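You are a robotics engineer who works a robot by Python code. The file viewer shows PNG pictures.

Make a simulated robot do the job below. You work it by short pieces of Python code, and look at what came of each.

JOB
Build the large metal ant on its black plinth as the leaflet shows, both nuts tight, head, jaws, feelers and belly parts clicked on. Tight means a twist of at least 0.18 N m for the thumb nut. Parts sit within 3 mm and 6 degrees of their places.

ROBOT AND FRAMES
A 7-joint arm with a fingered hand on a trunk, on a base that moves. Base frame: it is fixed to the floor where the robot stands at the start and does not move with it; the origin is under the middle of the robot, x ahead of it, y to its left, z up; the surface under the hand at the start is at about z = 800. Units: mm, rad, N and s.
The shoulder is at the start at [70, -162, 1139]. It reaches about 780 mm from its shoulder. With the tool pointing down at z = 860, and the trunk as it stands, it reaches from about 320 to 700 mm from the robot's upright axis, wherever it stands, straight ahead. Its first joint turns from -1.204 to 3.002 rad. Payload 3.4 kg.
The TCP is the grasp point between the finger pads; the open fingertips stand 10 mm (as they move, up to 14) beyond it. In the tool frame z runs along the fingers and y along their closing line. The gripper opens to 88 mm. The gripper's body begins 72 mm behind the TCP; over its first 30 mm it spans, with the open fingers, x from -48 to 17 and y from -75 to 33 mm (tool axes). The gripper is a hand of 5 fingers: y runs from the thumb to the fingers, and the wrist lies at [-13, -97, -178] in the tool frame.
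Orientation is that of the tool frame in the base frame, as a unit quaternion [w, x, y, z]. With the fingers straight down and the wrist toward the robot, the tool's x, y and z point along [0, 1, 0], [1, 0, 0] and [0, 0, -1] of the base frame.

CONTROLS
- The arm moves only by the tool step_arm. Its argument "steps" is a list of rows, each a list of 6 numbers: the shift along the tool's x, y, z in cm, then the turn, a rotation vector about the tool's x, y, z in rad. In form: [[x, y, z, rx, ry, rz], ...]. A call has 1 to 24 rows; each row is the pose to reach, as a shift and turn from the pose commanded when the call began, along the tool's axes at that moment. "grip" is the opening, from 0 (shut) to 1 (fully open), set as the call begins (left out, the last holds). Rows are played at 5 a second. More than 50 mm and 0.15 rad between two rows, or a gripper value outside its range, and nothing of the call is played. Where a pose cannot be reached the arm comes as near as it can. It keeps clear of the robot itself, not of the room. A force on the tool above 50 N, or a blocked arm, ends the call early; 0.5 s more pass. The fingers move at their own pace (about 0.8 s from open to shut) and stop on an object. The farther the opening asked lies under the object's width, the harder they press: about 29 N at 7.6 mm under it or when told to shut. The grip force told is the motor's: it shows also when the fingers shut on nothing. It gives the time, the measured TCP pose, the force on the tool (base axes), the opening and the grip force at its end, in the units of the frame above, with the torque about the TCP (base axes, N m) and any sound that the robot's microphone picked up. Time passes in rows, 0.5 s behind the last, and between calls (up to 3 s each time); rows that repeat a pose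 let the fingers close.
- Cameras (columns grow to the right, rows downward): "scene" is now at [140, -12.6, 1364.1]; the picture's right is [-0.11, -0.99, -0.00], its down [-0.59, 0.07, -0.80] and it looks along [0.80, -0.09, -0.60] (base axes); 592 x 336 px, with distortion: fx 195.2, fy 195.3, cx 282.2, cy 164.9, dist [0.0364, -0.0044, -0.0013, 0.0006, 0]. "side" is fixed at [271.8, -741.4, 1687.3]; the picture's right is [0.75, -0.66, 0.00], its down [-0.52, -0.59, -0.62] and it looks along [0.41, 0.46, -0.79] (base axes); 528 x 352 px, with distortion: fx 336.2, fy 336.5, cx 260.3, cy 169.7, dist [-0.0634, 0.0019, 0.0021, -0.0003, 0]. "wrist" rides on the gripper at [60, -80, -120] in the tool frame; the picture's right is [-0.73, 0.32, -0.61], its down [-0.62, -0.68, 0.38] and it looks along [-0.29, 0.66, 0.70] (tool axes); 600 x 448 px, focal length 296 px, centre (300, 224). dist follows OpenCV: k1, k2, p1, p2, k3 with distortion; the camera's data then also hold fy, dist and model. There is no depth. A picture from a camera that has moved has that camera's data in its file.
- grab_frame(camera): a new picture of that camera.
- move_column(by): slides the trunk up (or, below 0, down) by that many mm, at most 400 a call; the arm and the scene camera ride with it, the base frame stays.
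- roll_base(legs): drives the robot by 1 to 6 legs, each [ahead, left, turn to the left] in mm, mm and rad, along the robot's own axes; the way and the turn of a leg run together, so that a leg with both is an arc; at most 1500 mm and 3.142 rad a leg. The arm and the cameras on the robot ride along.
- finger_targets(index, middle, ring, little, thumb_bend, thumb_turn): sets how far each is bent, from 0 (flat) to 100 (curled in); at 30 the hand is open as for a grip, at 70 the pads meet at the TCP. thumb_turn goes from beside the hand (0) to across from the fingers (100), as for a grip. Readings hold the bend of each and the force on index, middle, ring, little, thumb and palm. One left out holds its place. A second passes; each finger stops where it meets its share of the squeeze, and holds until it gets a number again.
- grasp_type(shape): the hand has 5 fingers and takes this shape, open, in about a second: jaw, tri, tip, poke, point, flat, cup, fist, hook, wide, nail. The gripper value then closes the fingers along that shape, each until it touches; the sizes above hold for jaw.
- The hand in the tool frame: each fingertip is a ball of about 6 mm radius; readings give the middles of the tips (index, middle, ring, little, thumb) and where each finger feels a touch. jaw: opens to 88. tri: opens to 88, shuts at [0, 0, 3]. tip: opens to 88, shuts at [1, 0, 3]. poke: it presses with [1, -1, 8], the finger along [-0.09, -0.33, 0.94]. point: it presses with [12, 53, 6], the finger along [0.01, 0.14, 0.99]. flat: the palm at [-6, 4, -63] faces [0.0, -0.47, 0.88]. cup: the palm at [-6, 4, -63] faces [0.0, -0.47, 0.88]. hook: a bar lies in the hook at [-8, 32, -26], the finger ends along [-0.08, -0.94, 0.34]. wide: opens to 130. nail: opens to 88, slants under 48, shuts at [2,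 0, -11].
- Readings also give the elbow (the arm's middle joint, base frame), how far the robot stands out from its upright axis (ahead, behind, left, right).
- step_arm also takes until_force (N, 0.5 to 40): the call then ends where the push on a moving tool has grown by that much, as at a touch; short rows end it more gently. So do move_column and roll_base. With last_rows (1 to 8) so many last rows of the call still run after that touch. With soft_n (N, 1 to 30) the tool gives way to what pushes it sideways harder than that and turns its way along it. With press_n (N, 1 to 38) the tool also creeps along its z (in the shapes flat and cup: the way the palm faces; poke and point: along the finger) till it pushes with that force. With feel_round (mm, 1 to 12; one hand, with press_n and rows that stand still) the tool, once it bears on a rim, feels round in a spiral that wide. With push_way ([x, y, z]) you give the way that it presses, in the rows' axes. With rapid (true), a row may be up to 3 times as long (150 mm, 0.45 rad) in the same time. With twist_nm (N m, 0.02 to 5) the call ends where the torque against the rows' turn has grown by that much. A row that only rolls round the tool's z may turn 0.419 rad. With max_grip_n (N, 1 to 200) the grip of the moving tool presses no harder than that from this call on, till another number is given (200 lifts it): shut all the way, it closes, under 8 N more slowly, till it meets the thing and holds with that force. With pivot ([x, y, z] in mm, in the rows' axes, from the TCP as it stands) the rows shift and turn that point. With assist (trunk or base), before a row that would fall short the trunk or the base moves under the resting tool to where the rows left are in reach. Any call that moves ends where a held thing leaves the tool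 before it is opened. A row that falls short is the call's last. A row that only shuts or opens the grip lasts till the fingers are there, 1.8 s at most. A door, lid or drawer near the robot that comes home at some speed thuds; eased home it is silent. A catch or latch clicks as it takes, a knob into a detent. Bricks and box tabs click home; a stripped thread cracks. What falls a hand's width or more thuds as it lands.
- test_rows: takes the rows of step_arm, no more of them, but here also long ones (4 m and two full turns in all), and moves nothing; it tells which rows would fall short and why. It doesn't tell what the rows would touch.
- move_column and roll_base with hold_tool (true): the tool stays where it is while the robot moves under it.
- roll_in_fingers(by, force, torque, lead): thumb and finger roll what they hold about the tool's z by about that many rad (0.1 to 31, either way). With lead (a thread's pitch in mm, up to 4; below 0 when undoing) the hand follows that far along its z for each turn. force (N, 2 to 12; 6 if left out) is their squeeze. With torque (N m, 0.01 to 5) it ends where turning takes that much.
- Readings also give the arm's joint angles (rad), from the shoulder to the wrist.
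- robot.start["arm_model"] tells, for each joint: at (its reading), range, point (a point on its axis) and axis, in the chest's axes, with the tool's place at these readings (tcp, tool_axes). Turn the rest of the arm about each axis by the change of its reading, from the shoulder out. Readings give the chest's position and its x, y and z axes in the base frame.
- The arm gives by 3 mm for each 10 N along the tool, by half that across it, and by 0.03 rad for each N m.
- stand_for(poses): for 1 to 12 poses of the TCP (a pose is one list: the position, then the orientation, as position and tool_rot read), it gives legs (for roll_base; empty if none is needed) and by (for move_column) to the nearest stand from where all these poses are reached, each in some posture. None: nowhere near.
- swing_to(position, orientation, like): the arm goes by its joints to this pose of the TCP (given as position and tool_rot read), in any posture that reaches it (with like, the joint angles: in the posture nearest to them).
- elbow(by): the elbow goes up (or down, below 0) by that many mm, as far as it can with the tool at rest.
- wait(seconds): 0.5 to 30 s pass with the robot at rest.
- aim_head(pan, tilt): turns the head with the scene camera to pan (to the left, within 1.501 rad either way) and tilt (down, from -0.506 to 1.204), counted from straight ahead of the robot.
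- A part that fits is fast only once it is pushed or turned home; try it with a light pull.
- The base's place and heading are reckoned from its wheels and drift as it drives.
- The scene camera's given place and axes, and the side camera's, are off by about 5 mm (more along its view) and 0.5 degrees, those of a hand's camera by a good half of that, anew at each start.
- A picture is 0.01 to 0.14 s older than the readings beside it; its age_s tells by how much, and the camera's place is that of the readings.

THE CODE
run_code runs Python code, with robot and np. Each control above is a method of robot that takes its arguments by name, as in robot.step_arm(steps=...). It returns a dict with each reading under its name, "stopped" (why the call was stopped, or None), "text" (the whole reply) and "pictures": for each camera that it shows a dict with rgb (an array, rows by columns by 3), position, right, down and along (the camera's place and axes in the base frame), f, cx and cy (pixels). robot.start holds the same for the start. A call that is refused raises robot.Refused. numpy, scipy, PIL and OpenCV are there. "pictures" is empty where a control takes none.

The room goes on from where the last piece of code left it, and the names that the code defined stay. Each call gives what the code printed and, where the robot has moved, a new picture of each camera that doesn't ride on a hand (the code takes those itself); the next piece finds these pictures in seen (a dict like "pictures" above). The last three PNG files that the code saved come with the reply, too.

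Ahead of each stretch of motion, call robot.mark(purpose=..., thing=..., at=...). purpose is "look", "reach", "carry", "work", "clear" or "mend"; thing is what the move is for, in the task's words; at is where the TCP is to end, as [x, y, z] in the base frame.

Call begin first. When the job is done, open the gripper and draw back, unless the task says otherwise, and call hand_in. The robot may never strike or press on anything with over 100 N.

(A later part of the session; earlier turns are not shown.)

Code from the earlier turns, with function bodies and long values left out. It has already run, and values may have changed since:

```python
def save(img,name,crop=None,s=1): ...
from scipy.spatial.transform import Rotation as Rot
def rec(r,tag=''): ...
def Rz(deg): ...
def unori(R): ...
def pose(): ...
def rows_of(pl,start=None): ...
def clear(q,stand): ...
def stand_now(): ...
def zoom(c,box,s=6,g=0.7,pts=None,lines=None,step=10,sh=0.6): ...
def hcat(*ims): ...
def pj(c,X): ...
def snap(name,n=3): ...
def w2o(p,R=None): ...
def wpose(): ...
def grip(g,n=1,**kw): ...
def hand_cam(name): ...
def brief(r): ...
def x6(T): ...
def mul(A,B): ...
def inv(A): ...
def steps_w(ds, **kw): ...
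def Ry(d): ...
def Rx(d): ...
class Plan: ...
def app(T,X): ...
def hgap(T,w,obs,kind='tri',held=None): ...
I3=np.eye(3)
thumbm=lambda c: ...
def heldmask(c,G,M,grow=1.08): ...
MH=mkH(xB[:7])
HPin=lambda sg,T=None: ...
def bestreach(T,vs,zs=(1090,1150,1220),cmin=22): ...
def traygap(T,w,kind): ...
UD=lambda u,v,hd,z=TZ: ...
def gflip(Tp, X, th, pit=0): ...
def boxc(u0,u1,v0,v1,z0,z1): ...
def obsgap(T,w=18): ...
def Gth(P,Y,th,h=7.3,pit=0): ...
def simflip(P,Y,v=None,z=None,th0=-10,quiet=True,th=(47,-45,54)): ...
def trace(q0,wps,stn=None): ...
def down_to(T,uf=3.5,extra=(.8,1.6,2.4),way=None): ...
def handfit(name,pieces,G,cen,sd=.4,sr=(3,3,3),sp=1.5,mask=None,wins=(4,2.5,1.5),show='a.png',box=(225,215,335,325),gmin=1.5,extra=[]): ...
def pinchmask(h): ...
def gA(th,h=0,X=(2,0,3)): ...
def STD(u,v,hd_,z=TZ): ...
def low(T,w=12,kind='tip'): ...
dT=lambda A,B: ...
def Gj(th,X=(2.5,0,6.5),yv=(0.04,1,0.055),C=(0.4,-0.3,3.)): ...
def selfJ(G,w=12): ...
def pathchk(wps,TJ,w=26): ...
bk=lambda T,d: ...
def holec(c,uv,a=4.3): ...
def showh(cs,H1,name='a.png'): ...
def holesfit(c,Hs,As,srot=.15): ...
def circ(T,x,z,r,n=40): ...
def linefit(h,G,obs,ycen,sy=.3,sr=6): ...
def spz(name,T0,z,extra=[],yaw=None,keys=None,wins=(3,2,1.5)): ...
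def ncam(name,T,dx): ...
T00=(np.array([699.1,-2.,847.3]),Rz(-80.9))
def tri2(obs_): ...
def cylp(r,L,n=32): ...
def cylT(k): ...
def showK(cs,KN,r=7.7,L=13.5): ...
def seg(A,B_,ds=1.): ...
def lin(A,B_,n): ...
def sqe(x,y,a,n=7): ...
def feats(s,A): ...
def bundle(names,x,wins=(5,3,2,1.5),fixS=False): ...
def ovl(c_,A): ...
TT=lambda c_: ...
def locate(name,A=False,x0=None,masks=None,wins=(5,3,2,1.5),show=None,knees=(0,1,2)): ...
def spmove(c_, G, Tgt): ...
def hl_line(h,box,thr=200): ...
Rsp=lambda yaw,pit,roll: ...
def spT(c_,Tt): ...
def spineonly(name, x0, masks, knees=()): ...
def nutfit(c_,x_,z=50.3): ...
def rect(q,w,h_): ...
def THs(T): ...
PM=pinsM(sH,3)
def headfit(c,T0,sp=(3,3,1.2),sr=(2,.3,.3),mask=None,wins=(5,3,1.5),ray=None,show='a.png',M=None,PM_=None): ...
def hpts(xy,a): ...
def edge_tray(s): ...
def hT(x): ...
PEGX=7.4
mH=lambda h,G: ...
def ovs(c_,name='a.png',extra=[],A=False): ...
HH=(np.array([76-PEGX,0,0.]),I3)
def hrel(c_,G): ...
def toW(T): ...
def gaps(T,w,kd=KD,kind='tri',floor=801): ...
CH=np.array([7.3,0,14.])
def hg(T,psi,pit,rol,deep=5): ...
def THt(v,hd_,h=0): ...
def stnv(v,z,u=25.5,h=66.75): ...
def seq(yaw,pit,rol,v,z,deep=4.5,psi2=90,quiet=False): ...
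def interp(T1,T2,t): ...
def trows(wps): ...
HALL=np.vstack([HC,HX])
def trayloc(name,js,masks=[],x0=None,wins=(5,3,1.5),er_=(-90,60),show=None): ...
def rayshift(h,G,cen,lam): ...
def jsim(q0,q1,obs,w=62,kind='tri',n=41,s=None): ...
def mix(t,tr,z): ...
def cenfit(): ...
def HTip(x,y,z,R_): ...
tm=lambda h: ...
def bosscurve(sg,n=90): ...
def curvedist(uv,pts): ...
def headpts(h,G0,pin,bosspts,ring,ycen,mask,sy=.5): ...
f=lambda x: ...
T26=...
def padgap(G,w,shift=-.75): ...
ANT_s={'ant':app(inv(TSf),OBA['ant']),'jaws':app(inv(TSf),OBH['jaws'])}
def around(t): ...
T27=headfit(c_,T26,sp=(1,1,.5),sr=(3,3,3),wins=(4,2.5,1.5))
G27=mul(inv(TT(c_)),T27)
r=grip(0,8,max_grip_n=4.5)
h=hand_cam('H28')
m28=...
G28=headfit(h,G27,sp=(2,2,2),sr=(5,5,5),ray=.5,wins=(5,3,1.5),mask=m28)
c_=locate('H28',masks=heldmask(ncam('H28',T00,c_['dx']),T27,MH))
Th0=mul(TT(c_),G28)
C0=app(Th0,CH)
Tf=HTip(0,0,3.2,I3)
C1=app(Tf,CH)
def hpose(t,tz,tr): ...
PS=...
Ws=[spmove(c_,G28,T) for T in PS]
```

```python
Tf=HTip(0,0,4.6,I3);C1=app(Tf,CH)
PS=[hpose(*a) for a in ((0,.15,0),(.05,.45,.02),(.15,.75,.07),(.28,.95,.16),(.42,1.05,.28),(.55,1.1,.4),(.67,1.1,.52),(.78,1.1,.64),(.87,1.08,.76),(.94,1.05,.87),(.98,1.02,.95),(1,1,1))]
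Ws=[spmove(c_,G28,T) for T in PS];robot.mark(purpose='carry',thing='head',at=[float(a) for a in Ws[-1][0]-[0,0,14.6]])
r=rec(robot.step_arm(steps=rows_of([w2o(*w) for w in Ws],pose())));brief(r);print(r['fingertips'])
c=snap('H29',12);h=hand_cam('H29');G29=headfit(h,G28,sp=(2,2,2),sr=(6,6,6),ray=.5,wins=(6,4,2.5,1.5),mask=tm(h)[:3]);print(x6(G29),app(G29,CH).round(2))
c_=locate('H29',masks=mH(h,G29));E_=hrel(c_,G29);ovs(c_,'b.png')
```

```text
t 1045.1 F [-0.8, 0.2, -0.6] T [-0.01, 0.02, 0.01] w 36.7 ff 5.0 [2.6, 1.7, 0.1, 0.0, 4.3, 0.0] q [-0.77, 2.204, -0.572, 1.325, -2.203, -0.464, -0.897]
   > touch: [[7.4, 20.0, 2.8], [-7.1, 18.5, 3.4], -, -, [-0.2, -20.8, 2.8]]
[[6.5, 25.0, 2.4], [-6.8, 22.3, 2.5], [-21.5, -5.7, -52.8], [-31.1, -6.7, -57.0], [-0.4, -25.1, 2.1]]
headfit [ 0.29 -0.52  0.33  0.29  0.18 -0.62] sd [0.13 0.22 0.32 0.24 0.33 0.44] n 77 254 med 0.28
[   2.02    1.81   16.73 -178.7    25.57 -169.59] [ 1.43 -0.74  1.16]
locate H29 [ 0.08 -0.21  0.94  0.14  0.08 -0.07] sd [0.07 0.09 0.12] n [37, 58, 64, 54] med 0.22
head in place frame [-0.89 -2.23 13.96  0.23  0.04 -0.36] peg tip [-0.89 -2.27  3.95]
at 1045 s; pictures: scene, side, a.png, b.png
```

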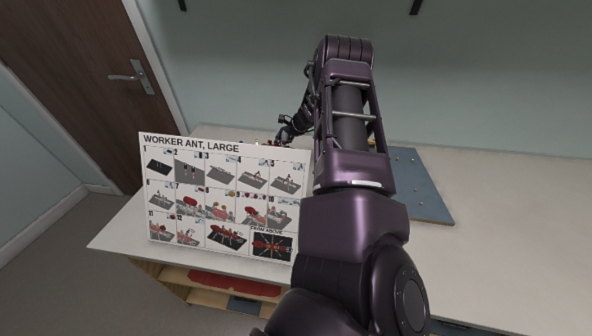

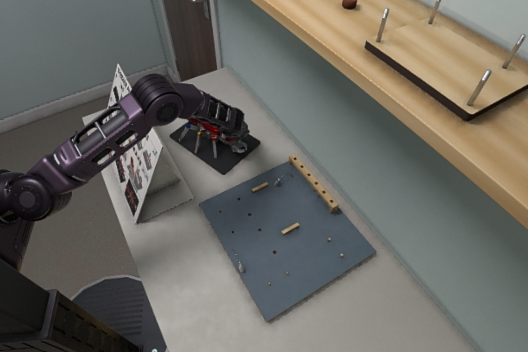

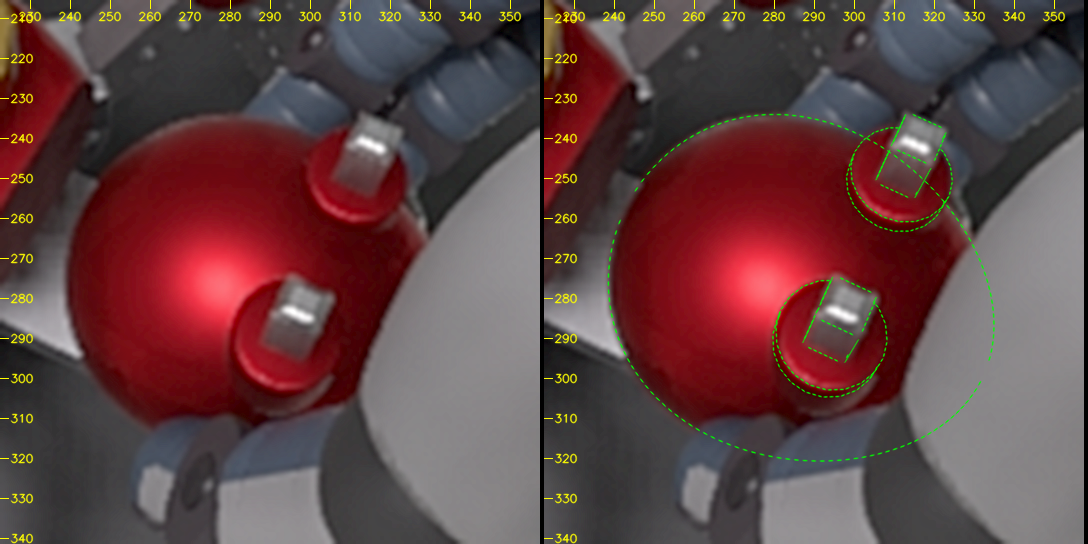

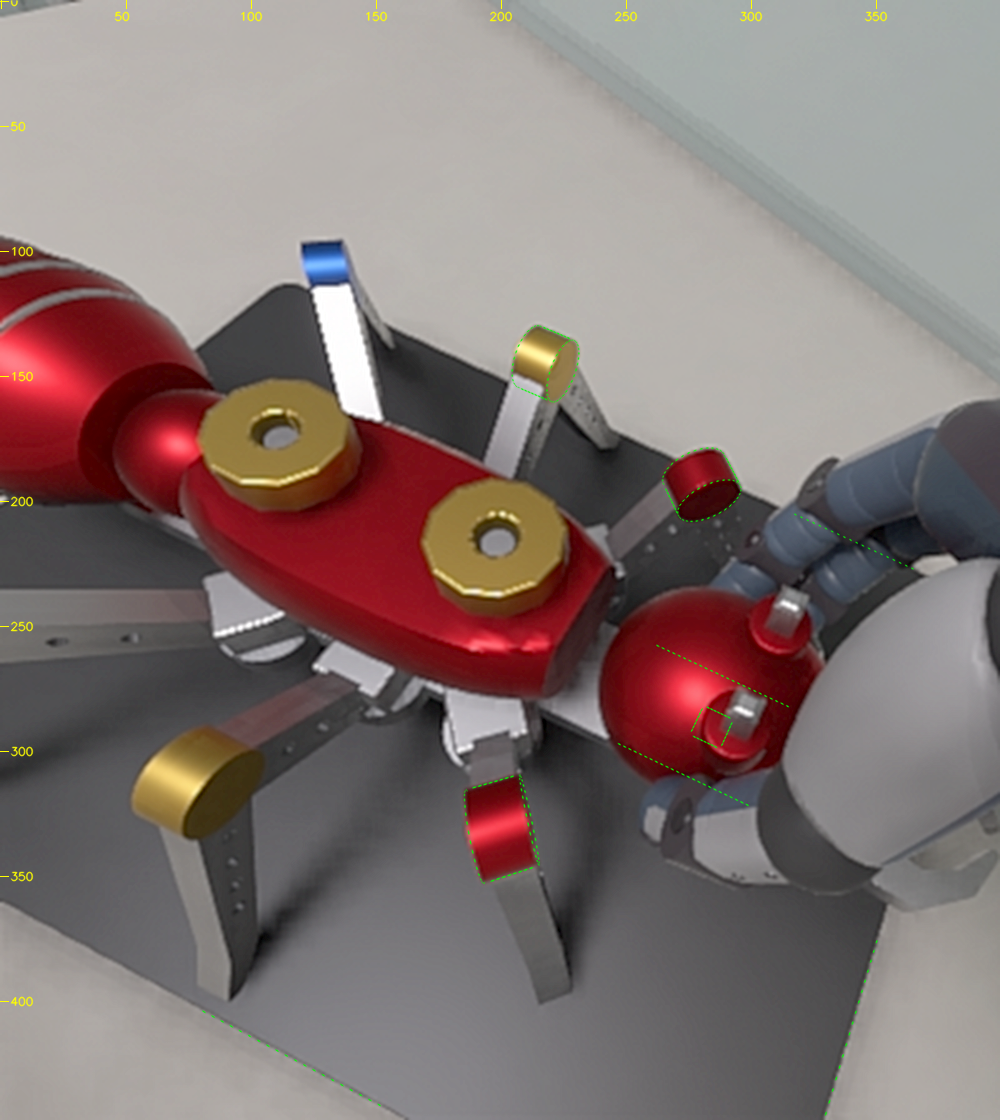

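```python
r=steps_w([T00[1]@np.array(a) for a in ((.5,1.3,-.8),(.9,2.3,-2),(.9,2.3,-2))])
c=snap('H30',12);h=hand_cam('H30');G30=headfit(h,G29,sp=(2,2,2),sr=(3,3,3),ray=.2,wins=(3,2,1.5),mask=tm(h)[:3],show=None);print(x6(G30),app(G30,CH).round(2))
c_=locate('H30',masks=mH(h,G30));E_=hrel(c_,G30)
```

```text
t 1045.9 F [0.6, 0.0, 0.4] T [-0.01, -0.01, -0.01] w 36.9 ff 4.8 [2.1, 1.6, 0.0, 0.0, 3.5, 0.0] q [-0.796, 2.203, -0.56, 1.3, -2.206, -0.476, -0.887]
   > touch: [[7.8, 20.4, 2.8], [-6.6, 18.5, 3.1], -, -, [0.3, -21.5, 2.0]]
   moved [ 1.89  0.45 -0.5 ] world [712.07 -77.47 874.1 ] [ 10.58 -10.35  25.75] clear 70
headfit [ 0.14 -0.32  0.25 -1.67  0.88  0.59] sd [0.11 0.14 0.17 0.25 0.3  0.42] n 76 258 med 0.27
[   2.41    1.83   16.92 -177.07   24.39 -168.3 ] [ 1.57 -1.05  1.42]
locate H30 [ 0.18  1.26 -0.62  0.11  0.1  -0.03] sd [0.06 0.07 0.12] n [34, 62, 64, 53] med 0.19
head in place frame [-1.37  1.17 11.91 -1.41  0.94  0.2 ] peg tip [-1.54  1.03  1.79]
at 1046 s; pictures: scene, side
```

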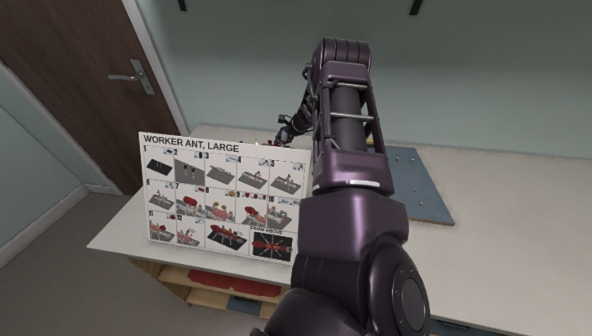

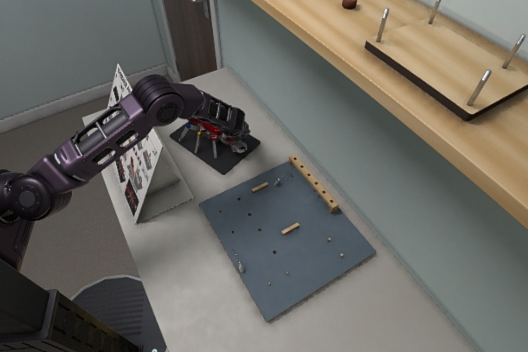

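```python
def nudge(d,name,n=2):
    global c,h,c_,E_,Gc
    r=steps_w([T00[1]@np.array(d,float)]*n)
    c=snap(name,10);h=hand_cam(name);Gc=headfit(h,Gc,sp=(2,2,2),sr=(3,3,3),ray=.2,wins=(4,2.5,1.5),mask=tm(h)[:3],show=None);print(x6(Gc),app(Gc,CH).round(2))
    c_=locate(name,masks=mH(h,Gc));E_=hrel(c_,Gc)
Gc=G30;nudge((1.2,-.8,0),'H31')
```

```text
t 1046.3 F [-0.2, 0.0, -0.7] T [0.01, -0.02, 0.04] w 35.8 ff 4.5 [2.2, 1.5, 0.0, 0.0, 3.4, 0.0] q [-0.787, 2.199, -0.564, 1.306, -2.204, -0.471, -0.892]
   > touch: [[7.8, 20.7, 3.1], [-6.6, 18.3, 3.7], -, -, [0.0, -21.0, 2.9]]
   moved [ 1.    0.03 -0.7 ] world [713.07 -77.45 873.4 ] [ 10.61 -10.42  25.84] clear 71
headfit [-0.01 -0.01 -0.02  0.06 -0.05  0.41] sd [0.11 0.14 0.17 0.24 0.29 0.41] n 76 262 med 0.25
[   2.4     1.91   16.88 -177.13   24.45 -167.91] [ 1.57 -1.07  1.4 ]
locate H31 [ 0.98 -0.63  0.13  0.18  0.06 -0.06] sd [0.07 0.08 0.12] n [34, 61, 63, 54] med 0.21
head in place frame [-0.42  0.36 11.98 -1.37  0.93  0.6 ] peg tip [-0.59  0.29  1.86]
at 1046 s; pictures: scene, side
```

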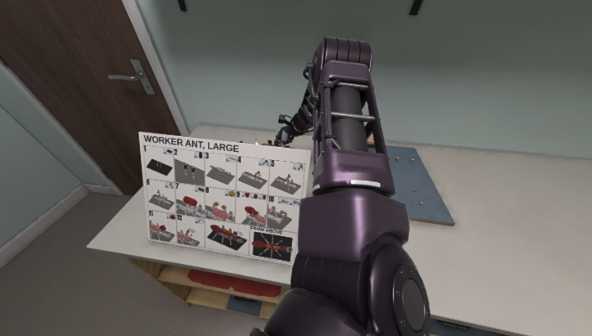

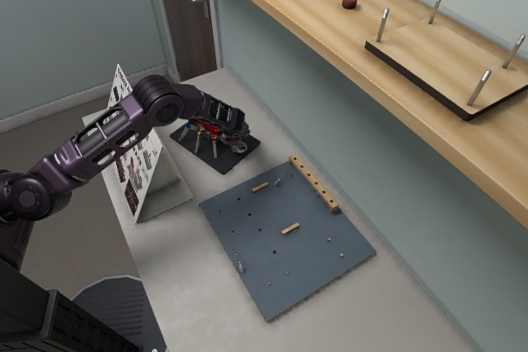

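```python
r=steps_w([T00[1]@np.array(a) for a in ((.55,-.3,-.8),(.55,-.3,-1.8),(.55,-.3,-2.7),(.55,-.3,-3.5),(.55,-.3,-3.5),(.55,-.3,-3.5))])
name='H32';c=snap(name,10);h=hand_cam(name);Gc=headfit(h,Gc,sp=(2,2,2),sr=(3,3,3),ray=.2,wins=(4,2.5,1.5),mask=tm(h)[:3]);print(x6(Gc),app(Gc,CH).round(2))
c_=locate(name,masks=mH(h,Gc));E_=hrel(c_,Gc)
```

```text
t 1047.6 F [0.5, 1.1, 2.0] T [-0.02, 0.04, -0.01] w 34.2 ff 4.4 [2.0, 1.6, 0.0, 0.1, 4.2, 0.0] q [-0.796, 2.19, -0.557, 1.299, -2.206, -0.473, -0.895]
   > mean force: [-0.01, 0.55, 1.74]
   > touch: [[8.2, 19.8, 2.4], [-6.8, 18.3, 2.8], -, -, [-0.2, -20.3, 3.9]]
   moved [ 0.35 -1.89 -2.4 ] world [713.42 -79.34 871.  ] [ 10.61 -10.42  25.84] clear 70
headfit [ 0.36  0.28 -0.07  1.05 -0.47  0.1 ] sd [0.11 0.14 0.17 0.24 0.3  0.44] n 77 253 med 0.28
[   2.62    2.09   16.84 -178.16   25.12 -168.23] [ 1.93 -0.79  1.33]
locate H32 [ 0.47 -0.84 -0.1   0.16  0.05 -0.07] sd [0.06 0.08 0.12] n [33, 63, 64, 54] med 0.18
head in place frame [ 0.79  0.39  9.45 -0.33  0.45  0.7 ] peg tip [ 0.72  0.47 -0.61]
at 1048 s; pictures: scene, side, a.png
```

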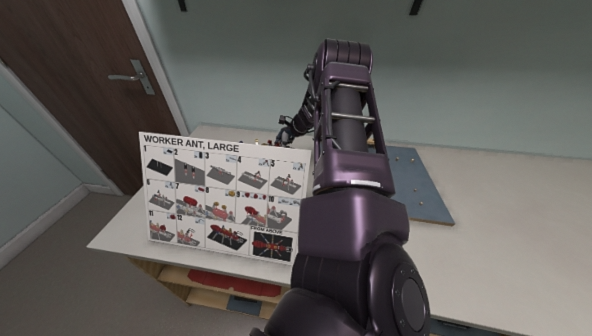

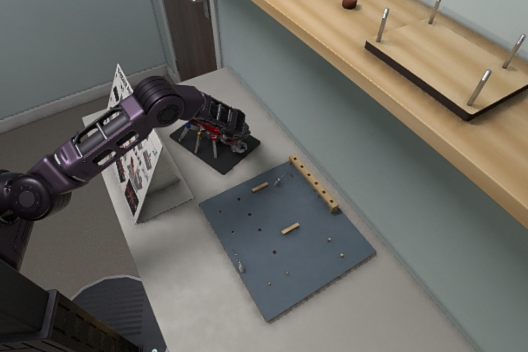

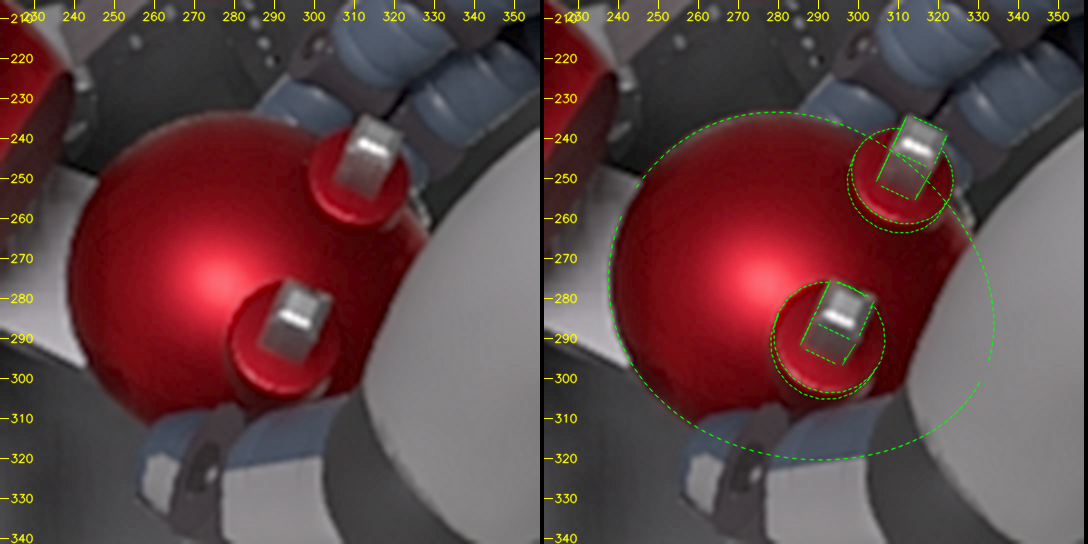

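```python
nudge((-1.0,-.5,.3),'H33',n=3)
```

```text
t 1048.3 F [-0.7, -0.3, -0.2] T [-0.01, 0.01, 0.0] w 33.9 ff 3.8 [2.0, 1.6, 0.1, 0.0, 4.0, 0.1] q [-0.792, 2.19, -0.557, 1.306, -2.204, -0.466, -0.899]
   > mean force: [0.15, 0.04, 1.3]
   > touch: [[8.0, 20.6, 2.6], [-6.3, 17.9, 1.7], -, -, [-0.2, -20.7, 2.9]]
   moved [-0.92  0.88 -1.2 ] world [712.5  -78.46 869.8 ] [ 10.58 -10.35  25.75] clear 69
headfit [ 0.41  0.2   0.04  1.24 -1.96  1.36] sd [0.1  0.13 0.17 0.24 0.29 0.39] n 81 287 med 0.28
[   2.52    2.51   16.85 -179.08   27.29 -167.26] [ 2.34 -0.58  1.37]
locate H33 [ 0.71 -0.86  0.63  0.1   0.11 -0.05] sd [0.06 0.07 0.12] n [35, 62, 63, 54] med 0.18
head in place frame [ 0.11 -0.    8.84  0.9  -1.55  2.08] peg tip [ 0.37  0.48 -0.95]
at 1048 s; pictures: scene, side
```

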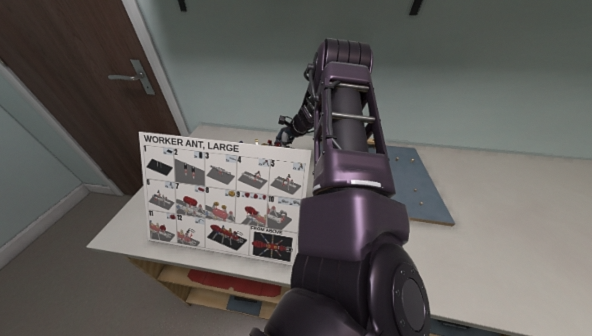

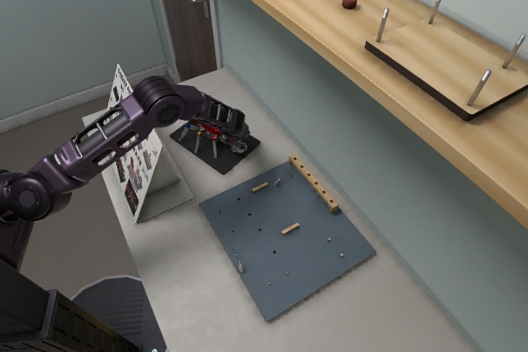

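```python
Th0=mul(TT(c_),Gc);C0=app(Th0,CH);Rn=Ry(.8)@Rx(-.6)@Rz(.3);Tg=(C0+[0,0,-.1]-Rn@CH,Rn);print((app(Tg,(PEGX,0,-10))-[76,0,0]).round(2),C0-[76,0,24])
W=spmove(c_,Gc,Tg);p,R=wpose();d=W[0]-p;rv=Rot.from_matrix(R.T@W[1]).as_rotvec()
r=rec(robot.step_arm(steps=[[float(a) for a in np.r_[R.T@(d*f)/10,rv*f]] for f in (.5,1,1,1)]));brief(r)
name='H34';c=snap(name,10);h=hand_cam(name);Gc=headfit(h,Gc,sp=(2,2,2),sr=(3,3,3),ray=.2,wins=(4,2.5,1.5),mask=tm(h)[:3]);print(x6(Gc),app(Gc,CH).round(2))
c_=locate(name,masks=mH(h,Gc));E_=hrel(c_,Gc)
```

```text
[-0.6  -0.65 -1.08] [-0.36 -0.4  -0.98]
t 1049.2 F [0.1, 1.0, 0.7] T [0.01, 0.0, 0.0] w 33.7 ff 4.4 [2.1, 1.3, 0.0, 0.0, 3.6, 0.0] q [-0.843, 2.196, -0.559, 1.255, -2.211, -0.552, -0.82]
   > mean force: [0.08, -0.14, 0.26]
   > touch: [[7.9, 19.8, 3.4], [-6.1, 18.6, 2.2], -, -, [0.4, -20.9, 2.8]]
headfit [ 0.14 -0.    0.04 -3.55 -0.89 -0.82] sd [0.11 0.14 0.17 0.37 0.33 0.37] n 78 200 med 0.38
[   2.43    2.76   16.84 -174.96   27.32 -166.21] [ 2.48 -0.59  1.41]
locate H34 [ 0.86 -1.77 -0.77  0.08  0.02 -0.02] sd [0.06 0.07 0.11] n [36, 64, 65, 55] med 0.17
head in place frame [-1.04 -0.47  8.68 -3.42 -0.17 -1.39] peg tip [-1.04 -1.15 -1.3 ]
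at 1049 s; pictures: scene, side, a.png
```

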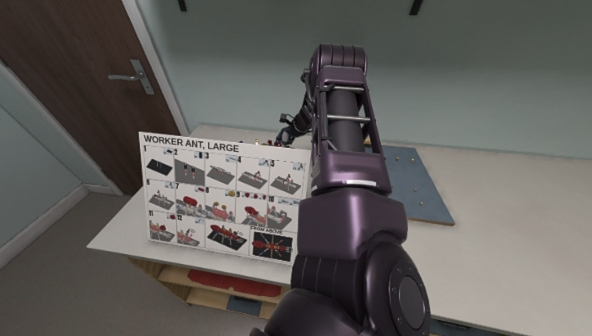

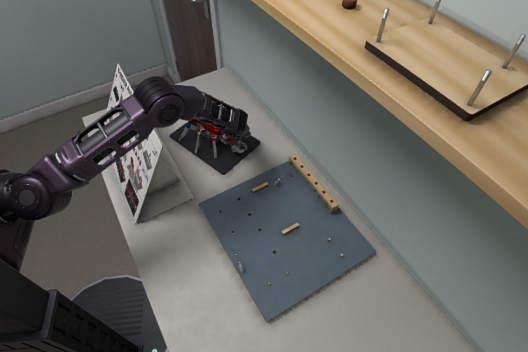

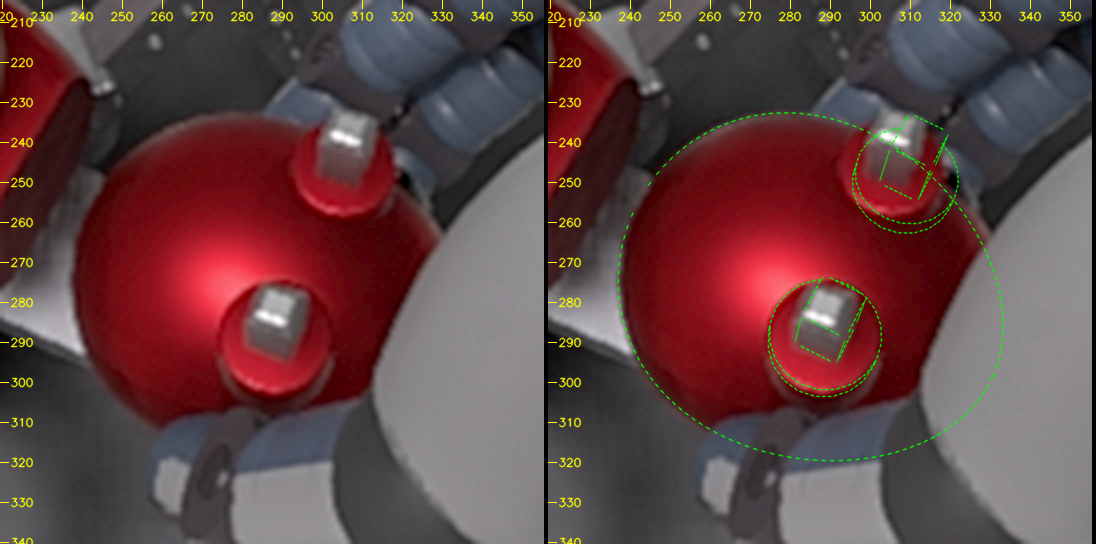

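```python
import inspect
print(x6(Gc),app(Gc,CH))
G_old=Gc
h=hand_cam('H34')
G1=headfit(h,Gc,sp=(2,2,2),sr=(8,8,8),ray=.2,wins=(8,6,4,2.5,1.5),mask=tm(h)[:3],show='a.png');print(x6(G1),app(G1,CH).round(2))
hrel(c_,G1)
save(zoom(h,(100,100,450,400),3,step=50),'b.png')
```

```text
[   2.43    2.76   16.84 -174.96   27.32 -166.21] [ 2.48 -0.59  1.41]
headfit [-0.04 -0.14  0.04 -1.39  0.33 -0.42] sd [0.11 0.14 0.18 0.38 0.35 0.38] n 79 210 med 0.48
[   2.48    2.69   16.86 -173.54   26.66 -165.98] [ 2.44 -0.73  1.44]
head in place frame [-1.09 -0.53  8.7  -4.82  0.13 -1.8 ] peg tip [-1.17 -1.46 -1.31]
at 1049 s; pictures: a.png, b.png
```

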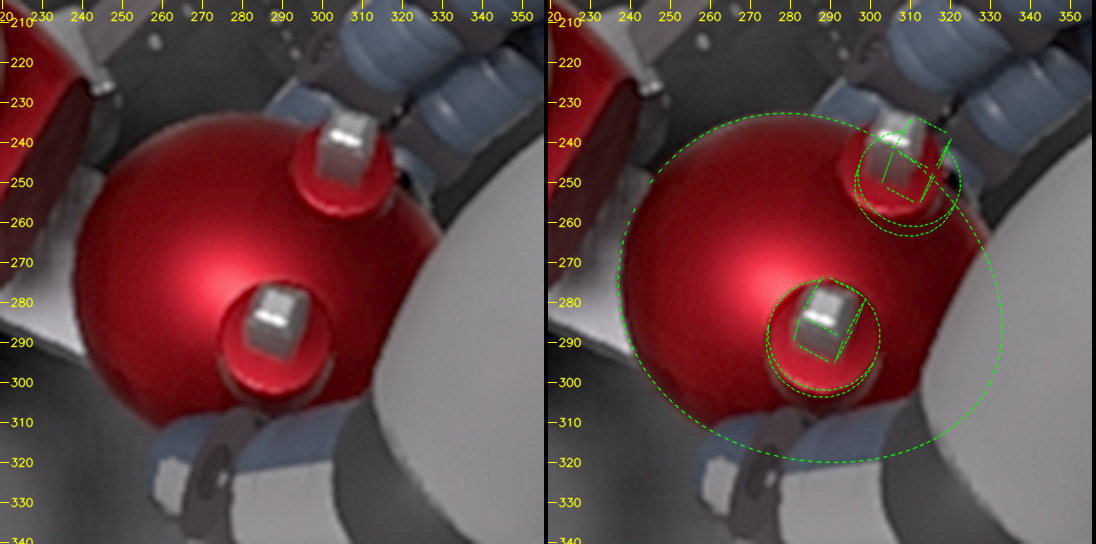

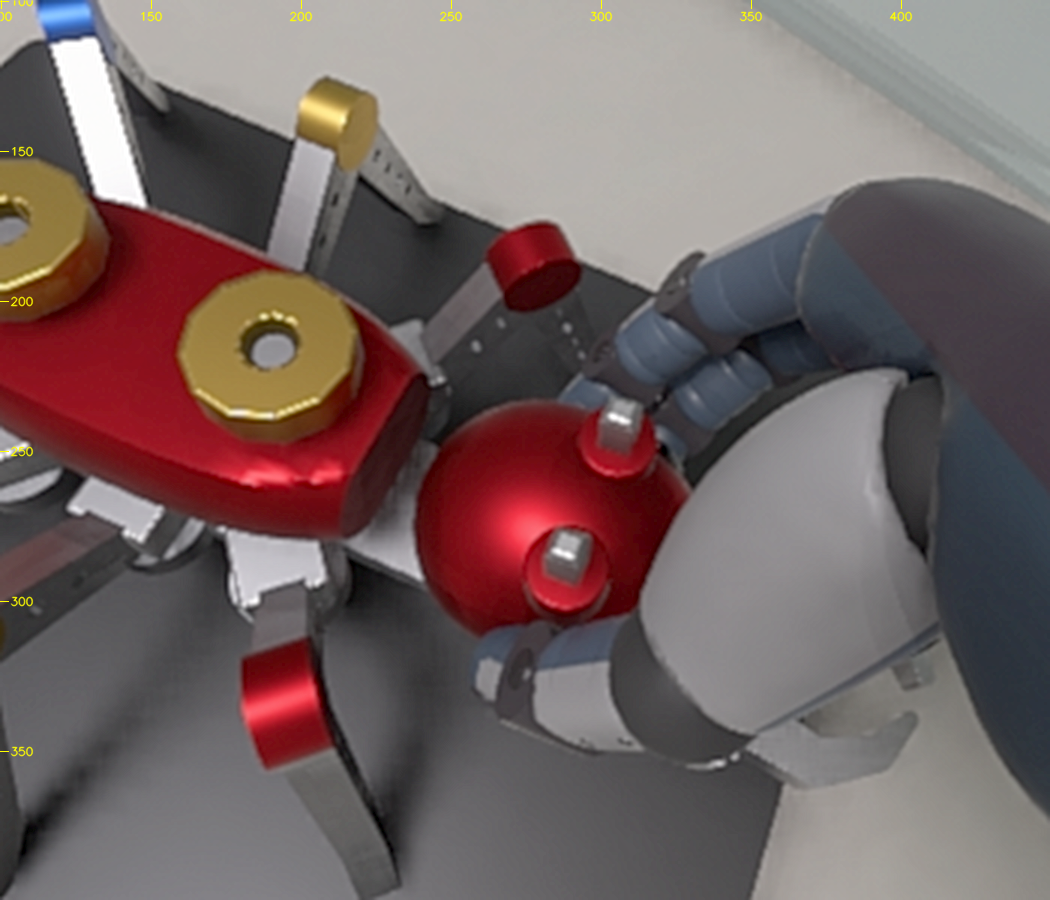

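```python
def rotG(G,ypr):
    R_=G[1]@Rot.from_euler('ZYX',ypr,degrees=True).as_matrix();C=app(G,CH);return (C-R_@CH,R_)
import itertools
# pixel positions of the pin tops and boss centres under the model
for ypr in [(0,0,0),(5,0,0),(0,-5,0),(0,0,-5)]:
    G=rotG(G1,ypr)
    print(ypr,[pj(h,app(mul(hT(h),G) if 'hT' in globals() and False else G,p)).round(1) for p in [(12.5,11,34.5),(12.5,-11,34.5)]])
print(PM)
print(x6(HH))
ims=[zoom(hand_cam(n),(225,215,345,325),4) for n in ['H32','H33','H34']]
save(hcat(*ims),'a.png')
```

```text
(0, 0, 0) [array([310.3, 247.9]), array([288.9, 287.1])]
(5, 0, 0) [array([308.9, 246.3]), array([291.3, 287.2])]
(0, -5, 0) [array([307.1, 245.8]), array([285.4, 284.9])]
(0, 0, -5) [array([311.5, 245.9]), array([291., 283.])]
[{'V': array([[ 9.95,  8.45, 33.2 ],
       [15.05,  8.45, 33.2 ],
       [15.05, 13.55, 33.2 ],
       [ 9.95, 13.55, 33.2 ],
       [ 9.95,  8.45, 42.8 ],
       [15.05,  8.45, 42.8 ],
       [15.05, 13.55, 42.8 ],
       [ 9.95, 13.55, 42.8 ]]), 'n': 4, 'smooth': False}, {'V': array([[18.8 , 11.  , 30.2 ],
       [18.49, 12.95, 30.2 ],
       [17.6 , 14.7 , 30.2 ],
       [16.2 , 16.1 , 30.2 ],
       [14.45, 16.99, 30.2 ],
       [12.5 , 17.3 , 30.2 ],
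       [10.55, 16.99, 30.2 ],
       [ 8.8 , 16.1 , 30.2 ],
       [ 7.4 , 14.7 , 30.2 ],
       [ 6.51, 12.95, 30.2 ],
       [ 6.2 , 11.  , 30.2 ],
       [ 6.51,  9.05, 30.2 ],
       [ 7.4 ,  7.3 , 30.2 ],
       [ 8.8 ,  5.9 , 30.2 ],
       [10.55,  5.01, 30.2 ],
       [12.5 ,  4.7 , 30.2 ],
       [14.45,  5.01, 30.2 ],
       [16.2 ,  5.9 , 30.2 ],
       [17.6 ,  7.3 , 30.2 ],
       [18.49,  9.05, 30.2 ],
       [18.8 , 11.  , 33.2 ],
       [18.49, 12.95, 33.2 ],
       [17.6 , 14.7 , 33.2 ],
       [16.2 , 16.1 , 33.2 ],
       [14.45, 16.99, 33.2 ],
       [12.5 , 17.3 , 33.2 ],
       [10.55, 16.99, 33.2 ],
       [ 8.8 , 16.1 , 33.2 ],
       [ 7.4 , 14.7 , 33.2 ],
       [ 6.51, 12.95, 33.2 ],
       [ 6.2 , 11.  , 33.2 ],
       [ 6.51,  9.05, 33.2 ],
       [ 7.4 ,  7.3 , 33.2 ],
       [ 8.8 ,  5.9 , 33.2 ],
       [10.55,  5.01, 33.2 ],
       [12.5 ,  4.7 , 33.2 ],
       [14.45,  5.01, 33.2 ],
       [16.2 ,  5.9 , 33.2 ],
       [17.6 ,  7.3 , 33.2 ],
       [18.49,  9.05, 33.2 ]]), 'n': 20, 'smooth': True}, {'V': array([[  9.95, -13.55,  33.2 ],
       [ 15.05, -13.55,  33.2 ],
       [ 15.05,  -8.45,  33.2 ],
       [  9.95,  -8.45,  33.2 ],
       [  9.95, -13.55,  42.8 ],
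       [ 15.05, -13.55,  42.8 ],
       [ 15.05,  -8.45,  42.8 ],
       [  9.95,  -8.45,  42.8 ]]), 'n': 4, 'smooth': False}, {'V': array([[ 18.8 , -11.  ,  30.2 ],
       [ 18.49,  -9.05,  30.2 ],
       [ 17.6 ,  -7.3 ,  30.2 ],
       [ 16.2 ,  -5.9 ,  30.2 ],
       [ 14.45,  -5.01,  30.2 ],
       [ 12.5 ,  -4.7 ,  30.2 ],
       [ 10.55,  -5.01,  30.2 ],
       [  8.8 ,  -5.9 ,  30.2 ],
       [  7.4 ,  -7.3 ,  30.2 ],
       [  6.51,  -9.05,  30.2 ],
       [  6.2 , -11.  ,  30.2 ],
       [  6.51, -12.95,  30.2 ],
       [  7.4 , -14.7 ,  30.2 ],
       [  8.8 , -16.1 ,  30.2 ],
       [ 10.55, -16.99,  30.2 ],
       [ 12.5 , -17.3 ,  30.2 ],
       [ 14.45, -16.99,  30.2 ],
       [ 16.2 , -16.1 ,  30.2 ],
       [ 17.6 , -14.7 ,  30.2 ],
       [ 18.49, -12.95,  30.2 ],
       [ 18.8 , -11.  ,  33.2 ],
       [ 18.49,  -9.05,  33.2 ],
       [ 17.6 ,  -7.3 ,  33.2 ],
       [ 16.2 ,  -5.9 ,  33.2 ],
       [ 14.45,  -5.01,  33.2 ],
       [ 12.5 ,  -4.7 ,  33.2 ],
       [ 10.55,  -5.01,  33.2 ],
       [  8.8 ,  -5.9 ,  33.2 ],
       [  7.4 ,  -7.3 ,  33.2 ],
       [  6.51,  -9.05,  33.2 ],
       [  6.2 , -11.  ,  33.2 ],
       [  6.51, -12.95,  33.2 ],
       [  7.4 , -14.7 ,  33.2 ],
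       [  8.8 , -16.1 ,  33.2 ],
       [ 10.55, -16.99,  33.2 ],
       [ 12.5 , -17.3 ,  33.2 ],
       [ 14.45, -16.99,  33.2 ],
       [ 16.2 , -16.1 ,  33.2 ],
       [ 17.6 , -14.7 ,  33.2 ],
       [ 18.49, -12.95,  33.2 ]]), 'n': 20, 'smooth': True}]
[68.6  0.   0.   0.   0.   0. ]
at 1049 s; pictures: a.png
```

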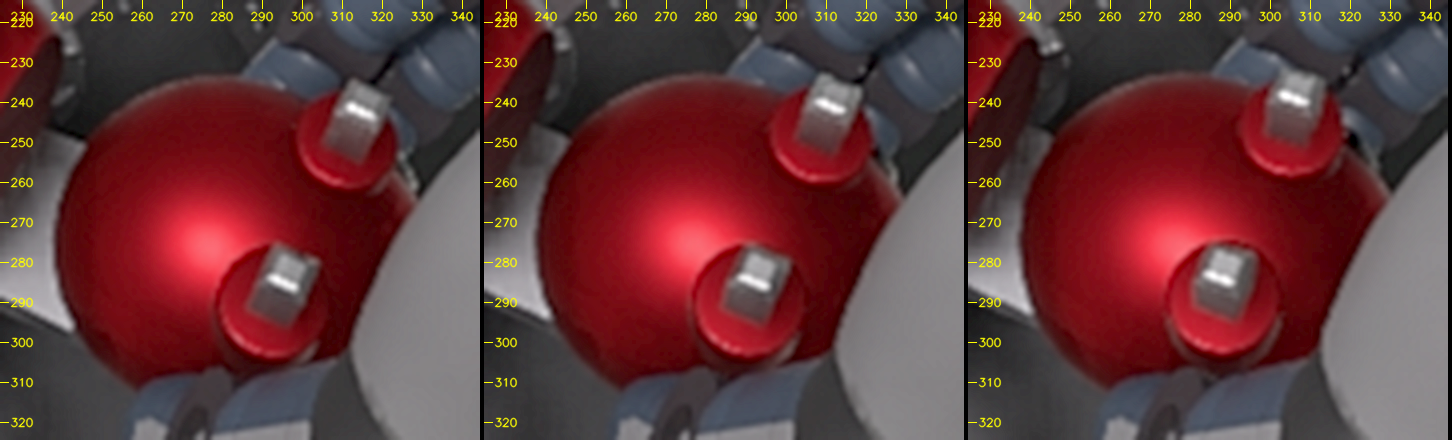

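```python
for i,ypr in enumerate([(0,-4,0),(3,-4,0),(4,-5,-1)]):
    G=headfit(h,rotG(G1,ypr),sp=(2,2,2),sr=(8,8,8),ray=.2,wins=(4,2.5,1.5),mask=tm(h)[:3],show='abc'[i]+'.png');print(x6(G),app(G,CH).round(2))
    hrel(c_,G)
```

```text
headfit [ 0.18  0.4  -0.16  6.02  0.53  3.15] sd [0.11 0.14 0.17 0.28 0.31 0.36] n 77 272 med 0.34
[   1.75    3.06   16.68 -179.4    31.34 -165.92] [ 2.62 -0.33  1.29]
head in place frame [-0.38 -0.19  8.43  1.32 -3.12  0.96] peg tip [ 0.15  0.16 -1.15]
headfit [ 0.19  0.39 -0.15  3.06  0.63  2.82] sd [0.11 0.14 0.17 0.27 0.31 0.37] n 77 271 med 0.33
[   1.78    3.02   16.7  -179.46   31.27 -166.07] [ 2.63 -0.35  1.3 ]
head in place frame [-0.41 -0.24  8.44  1.35 -3.04  0.83] peg tip [ 0.11  0.09 -1.15]
headfit [ 0.18  0.38 -0.15  2.09  1.57  3.78] sd [0.11 0.14 0.17 0.28 0.31 0.38] n 77 274 med 0.36
[   1.77    3.01   16.7  -179.45   31.3  -166.07] [ 2.62 -0.35  1.3 ]
head in place frame [-0.39 -0.24  8.44  1.35 -3.07  0.82] peg tip [ 0.13  0.09 -1.15]
at 1049 s; pictures: a.png, b.png, c.png
```

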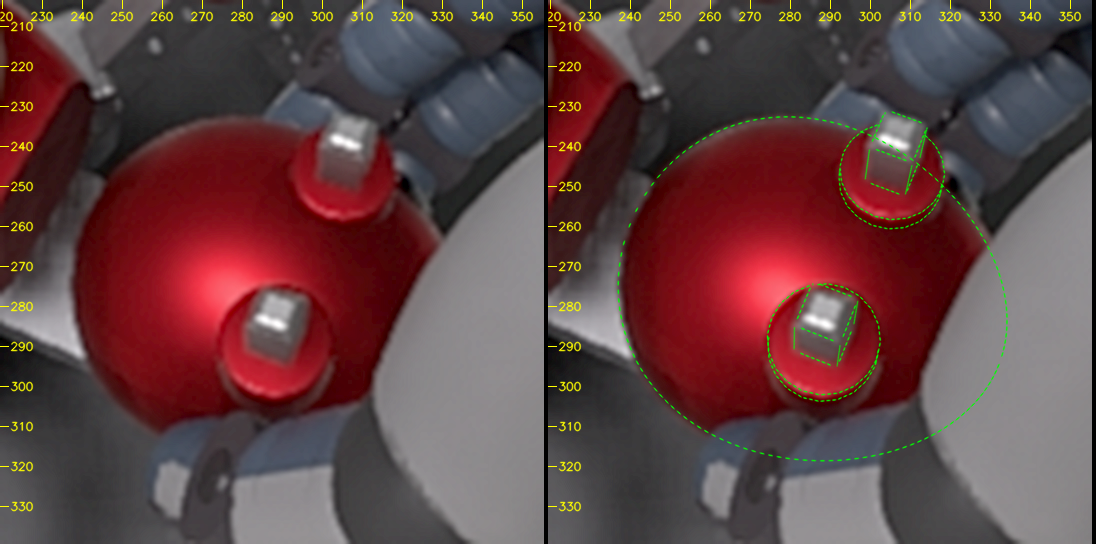

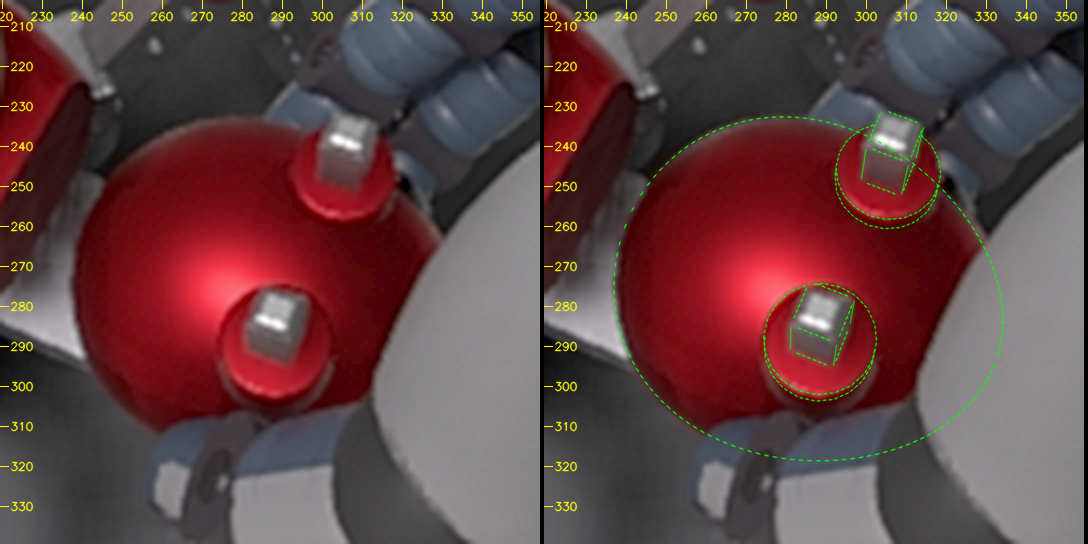

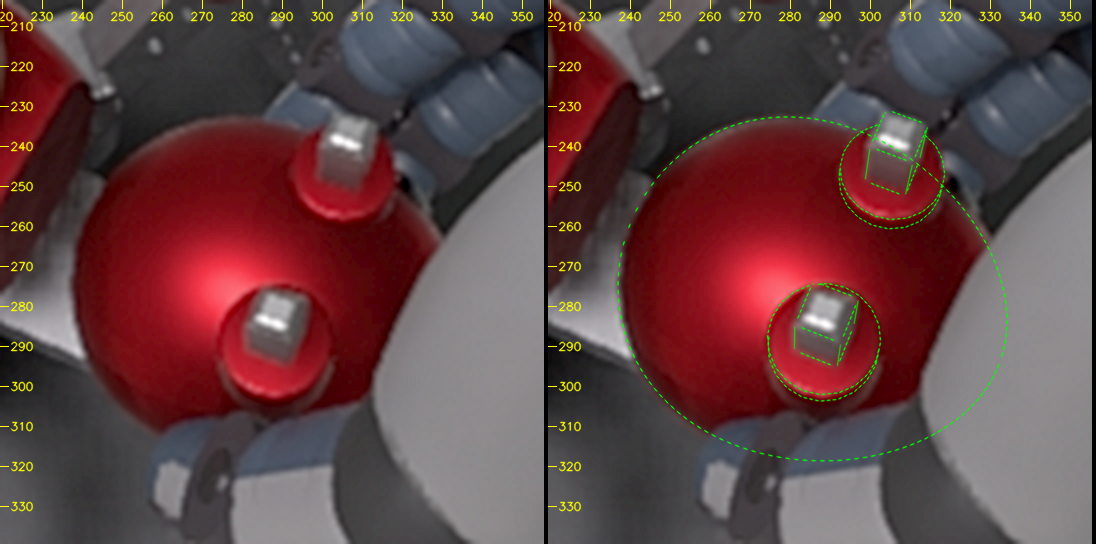

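```python
Gc=G
robot.mark(purpose="carry",thing="head",at=[float(v) for v in (wpose()[0]+[0,0,-9])])
nudge((1.0,0.2,-1.5),'H35',3)
r=robot.wait(seconds=0.5) if False else None
h=hand_cam('H35');_=headfit(h,Gc,sp=(2,2,2),sr=(3,3,3),ray=.2,wins=(2.5,1.5),mask=tm(h)[:3],show='a.png')
```

```text
t 1050.0 F [-0.1, 0.1, 2.2] T [0.0, 0.05, 0.01] w 33.6 ff 4.4 [2.1, 1.2, 0.0, 0.1, 3.9, 0.0] q [-0.843, 2.192, -0.56, 1.251, -2.211, -0.555, -0.822]
   > mean force: [-0.27, 0.86, 1.07]
   > touch: [[8.4, 19.5, 3.7], [-6.1, 17.7, 1.9], -, -, [0.0, -20.6, 2.2]]
   moved [-1.53 -2.74 -2.2 ] world [711.54 -80.28 868.5 ] [ 10.25 -12.9   28.24] clear 69
headfit [ 0.32  0.29 -0.05  0.3   2.13  0.86] sd [0.1  0.14 0.17 0.25 0.29 0.36] n 80 286 med 0.32
[   2.69    3.4    16.65  179.63   29.31 -165.69] [ 2.95 -0.06  1.24]
locate H35 [-0.5   0.    1.03  0.09  0.03 -0.01] sd [0.06 0.07 0.11] n [37, 62, 64, 56] med 0.17
head in place frame [-0.09  0.05  8.42  1.7  -0.94  1.67] peg tip [ 0.06  0.57 -1.45]
headfit [0.02 0.01 0.01 0.04 0.1  0.04] sd [0.1  0.14 0.17 0.25 0.29 0.36] n 80 287 med 0.30
at 1050 s; pictures: scene, side, a.png
```

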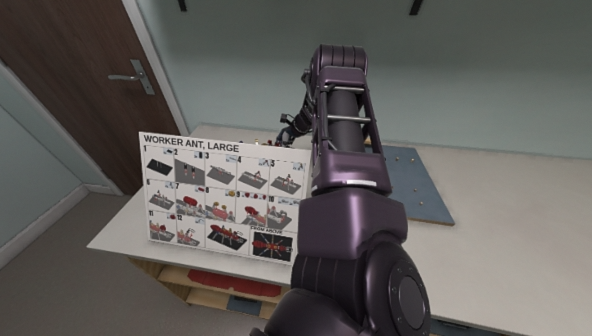

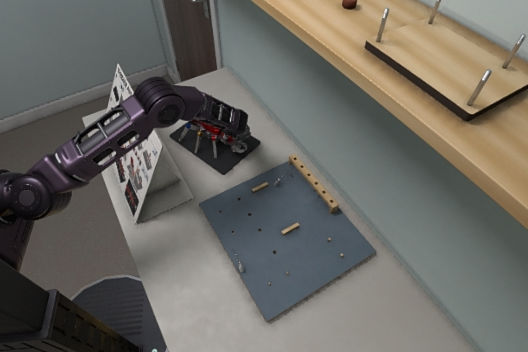

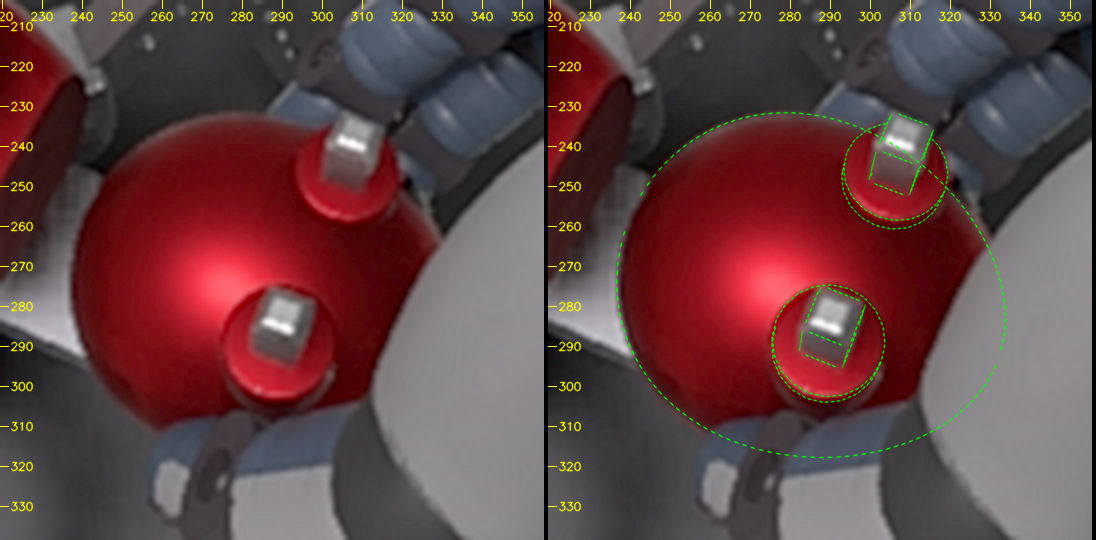

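```python
import re,glob
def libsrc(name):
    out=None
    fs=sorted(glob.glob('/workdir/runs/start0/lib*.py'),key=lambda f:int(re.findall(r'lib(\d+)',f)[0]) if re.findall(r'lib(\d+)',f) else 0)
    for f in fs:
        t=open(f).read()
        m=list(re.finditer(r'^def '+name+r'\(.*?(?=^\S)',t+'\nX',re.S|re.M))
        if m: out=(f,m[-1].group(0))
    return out
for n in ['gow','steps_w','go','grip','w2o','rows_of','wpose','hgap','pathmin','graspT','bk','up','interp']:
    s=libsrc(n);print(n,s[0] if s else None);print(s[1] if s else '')
```

```text
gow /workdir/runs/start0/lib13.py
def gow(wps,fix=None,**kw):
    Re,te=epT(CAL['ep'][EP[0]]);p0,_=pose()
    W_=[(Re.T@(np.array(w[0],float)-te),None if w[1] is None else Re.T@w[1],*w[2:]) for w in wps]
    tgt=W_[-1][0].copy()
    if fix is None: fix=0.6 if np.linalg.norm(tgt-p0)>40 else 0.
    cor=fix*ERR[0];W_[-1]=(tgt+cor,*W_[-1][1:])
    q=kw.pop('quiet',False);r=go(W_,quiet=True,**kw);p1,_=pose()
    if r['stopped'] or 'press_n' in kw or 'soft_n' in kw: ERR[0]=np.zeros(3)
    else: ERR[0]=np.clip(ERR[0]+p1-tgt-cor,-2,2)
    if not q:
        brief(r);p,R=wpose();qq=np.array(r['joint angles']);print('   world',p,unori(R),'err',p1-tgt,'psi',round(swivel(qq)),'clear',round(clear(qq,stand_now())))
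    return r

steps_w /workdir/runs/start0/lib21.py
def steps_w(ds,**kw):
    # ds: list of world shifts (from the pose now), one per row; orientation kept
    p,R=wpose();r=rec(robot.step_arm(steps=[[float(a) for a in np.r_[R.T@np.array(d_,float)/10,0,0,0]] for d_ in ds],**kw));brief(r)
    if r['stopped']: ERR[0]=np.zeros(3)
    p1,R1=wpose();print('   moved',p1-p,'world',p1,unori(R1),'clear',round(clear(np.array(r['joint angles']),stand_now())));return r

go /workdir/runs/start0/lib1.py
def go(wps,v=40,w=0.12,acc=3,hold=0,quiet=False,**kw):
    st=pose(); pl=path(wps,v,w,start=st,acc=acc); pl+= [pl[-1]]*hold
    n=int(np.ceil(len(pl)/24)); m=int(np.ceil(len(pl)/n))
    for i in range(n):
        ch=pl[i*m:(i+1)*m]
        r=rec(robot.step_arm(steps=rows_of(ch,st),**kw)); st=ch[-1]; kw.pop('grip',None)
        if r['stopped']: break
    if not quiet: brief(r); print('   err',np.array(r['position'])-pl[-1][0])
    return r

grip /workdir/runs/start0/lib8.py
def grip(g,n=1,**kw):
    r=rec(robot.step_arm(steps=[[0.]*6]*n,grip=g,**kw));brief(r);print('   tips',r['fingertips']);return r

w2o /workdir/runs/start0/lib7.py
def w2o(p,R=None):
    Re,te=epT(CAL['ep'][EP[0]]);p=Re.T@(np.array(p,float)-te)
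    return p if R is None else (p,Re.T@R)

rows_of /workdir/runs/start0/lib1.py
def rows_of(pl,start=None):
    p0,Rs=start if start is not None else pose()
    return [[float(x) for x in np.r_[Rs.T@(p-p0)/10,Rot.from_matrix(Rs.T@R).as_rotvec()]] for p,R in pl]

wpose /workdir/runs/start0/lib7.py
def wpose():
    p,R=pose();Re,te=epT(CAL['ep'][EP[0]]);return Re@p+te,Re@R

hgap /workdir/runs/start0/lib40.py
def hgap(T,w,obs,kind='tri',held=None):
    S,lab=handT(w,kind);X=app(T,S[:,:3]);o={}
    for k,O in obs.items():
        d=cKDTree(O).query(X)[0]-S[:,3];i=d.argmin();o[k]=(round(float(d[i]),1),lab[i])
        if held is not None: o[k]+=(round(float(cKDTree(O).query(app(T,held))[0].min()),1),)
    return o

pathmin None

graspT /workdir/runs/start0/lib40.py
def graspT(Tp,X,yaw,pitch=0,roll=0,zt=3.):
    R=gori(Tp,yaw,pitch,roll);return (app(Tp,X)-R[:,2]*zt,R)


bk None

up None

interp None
at 1050 s; pictures: none, as the robot has not moved
```

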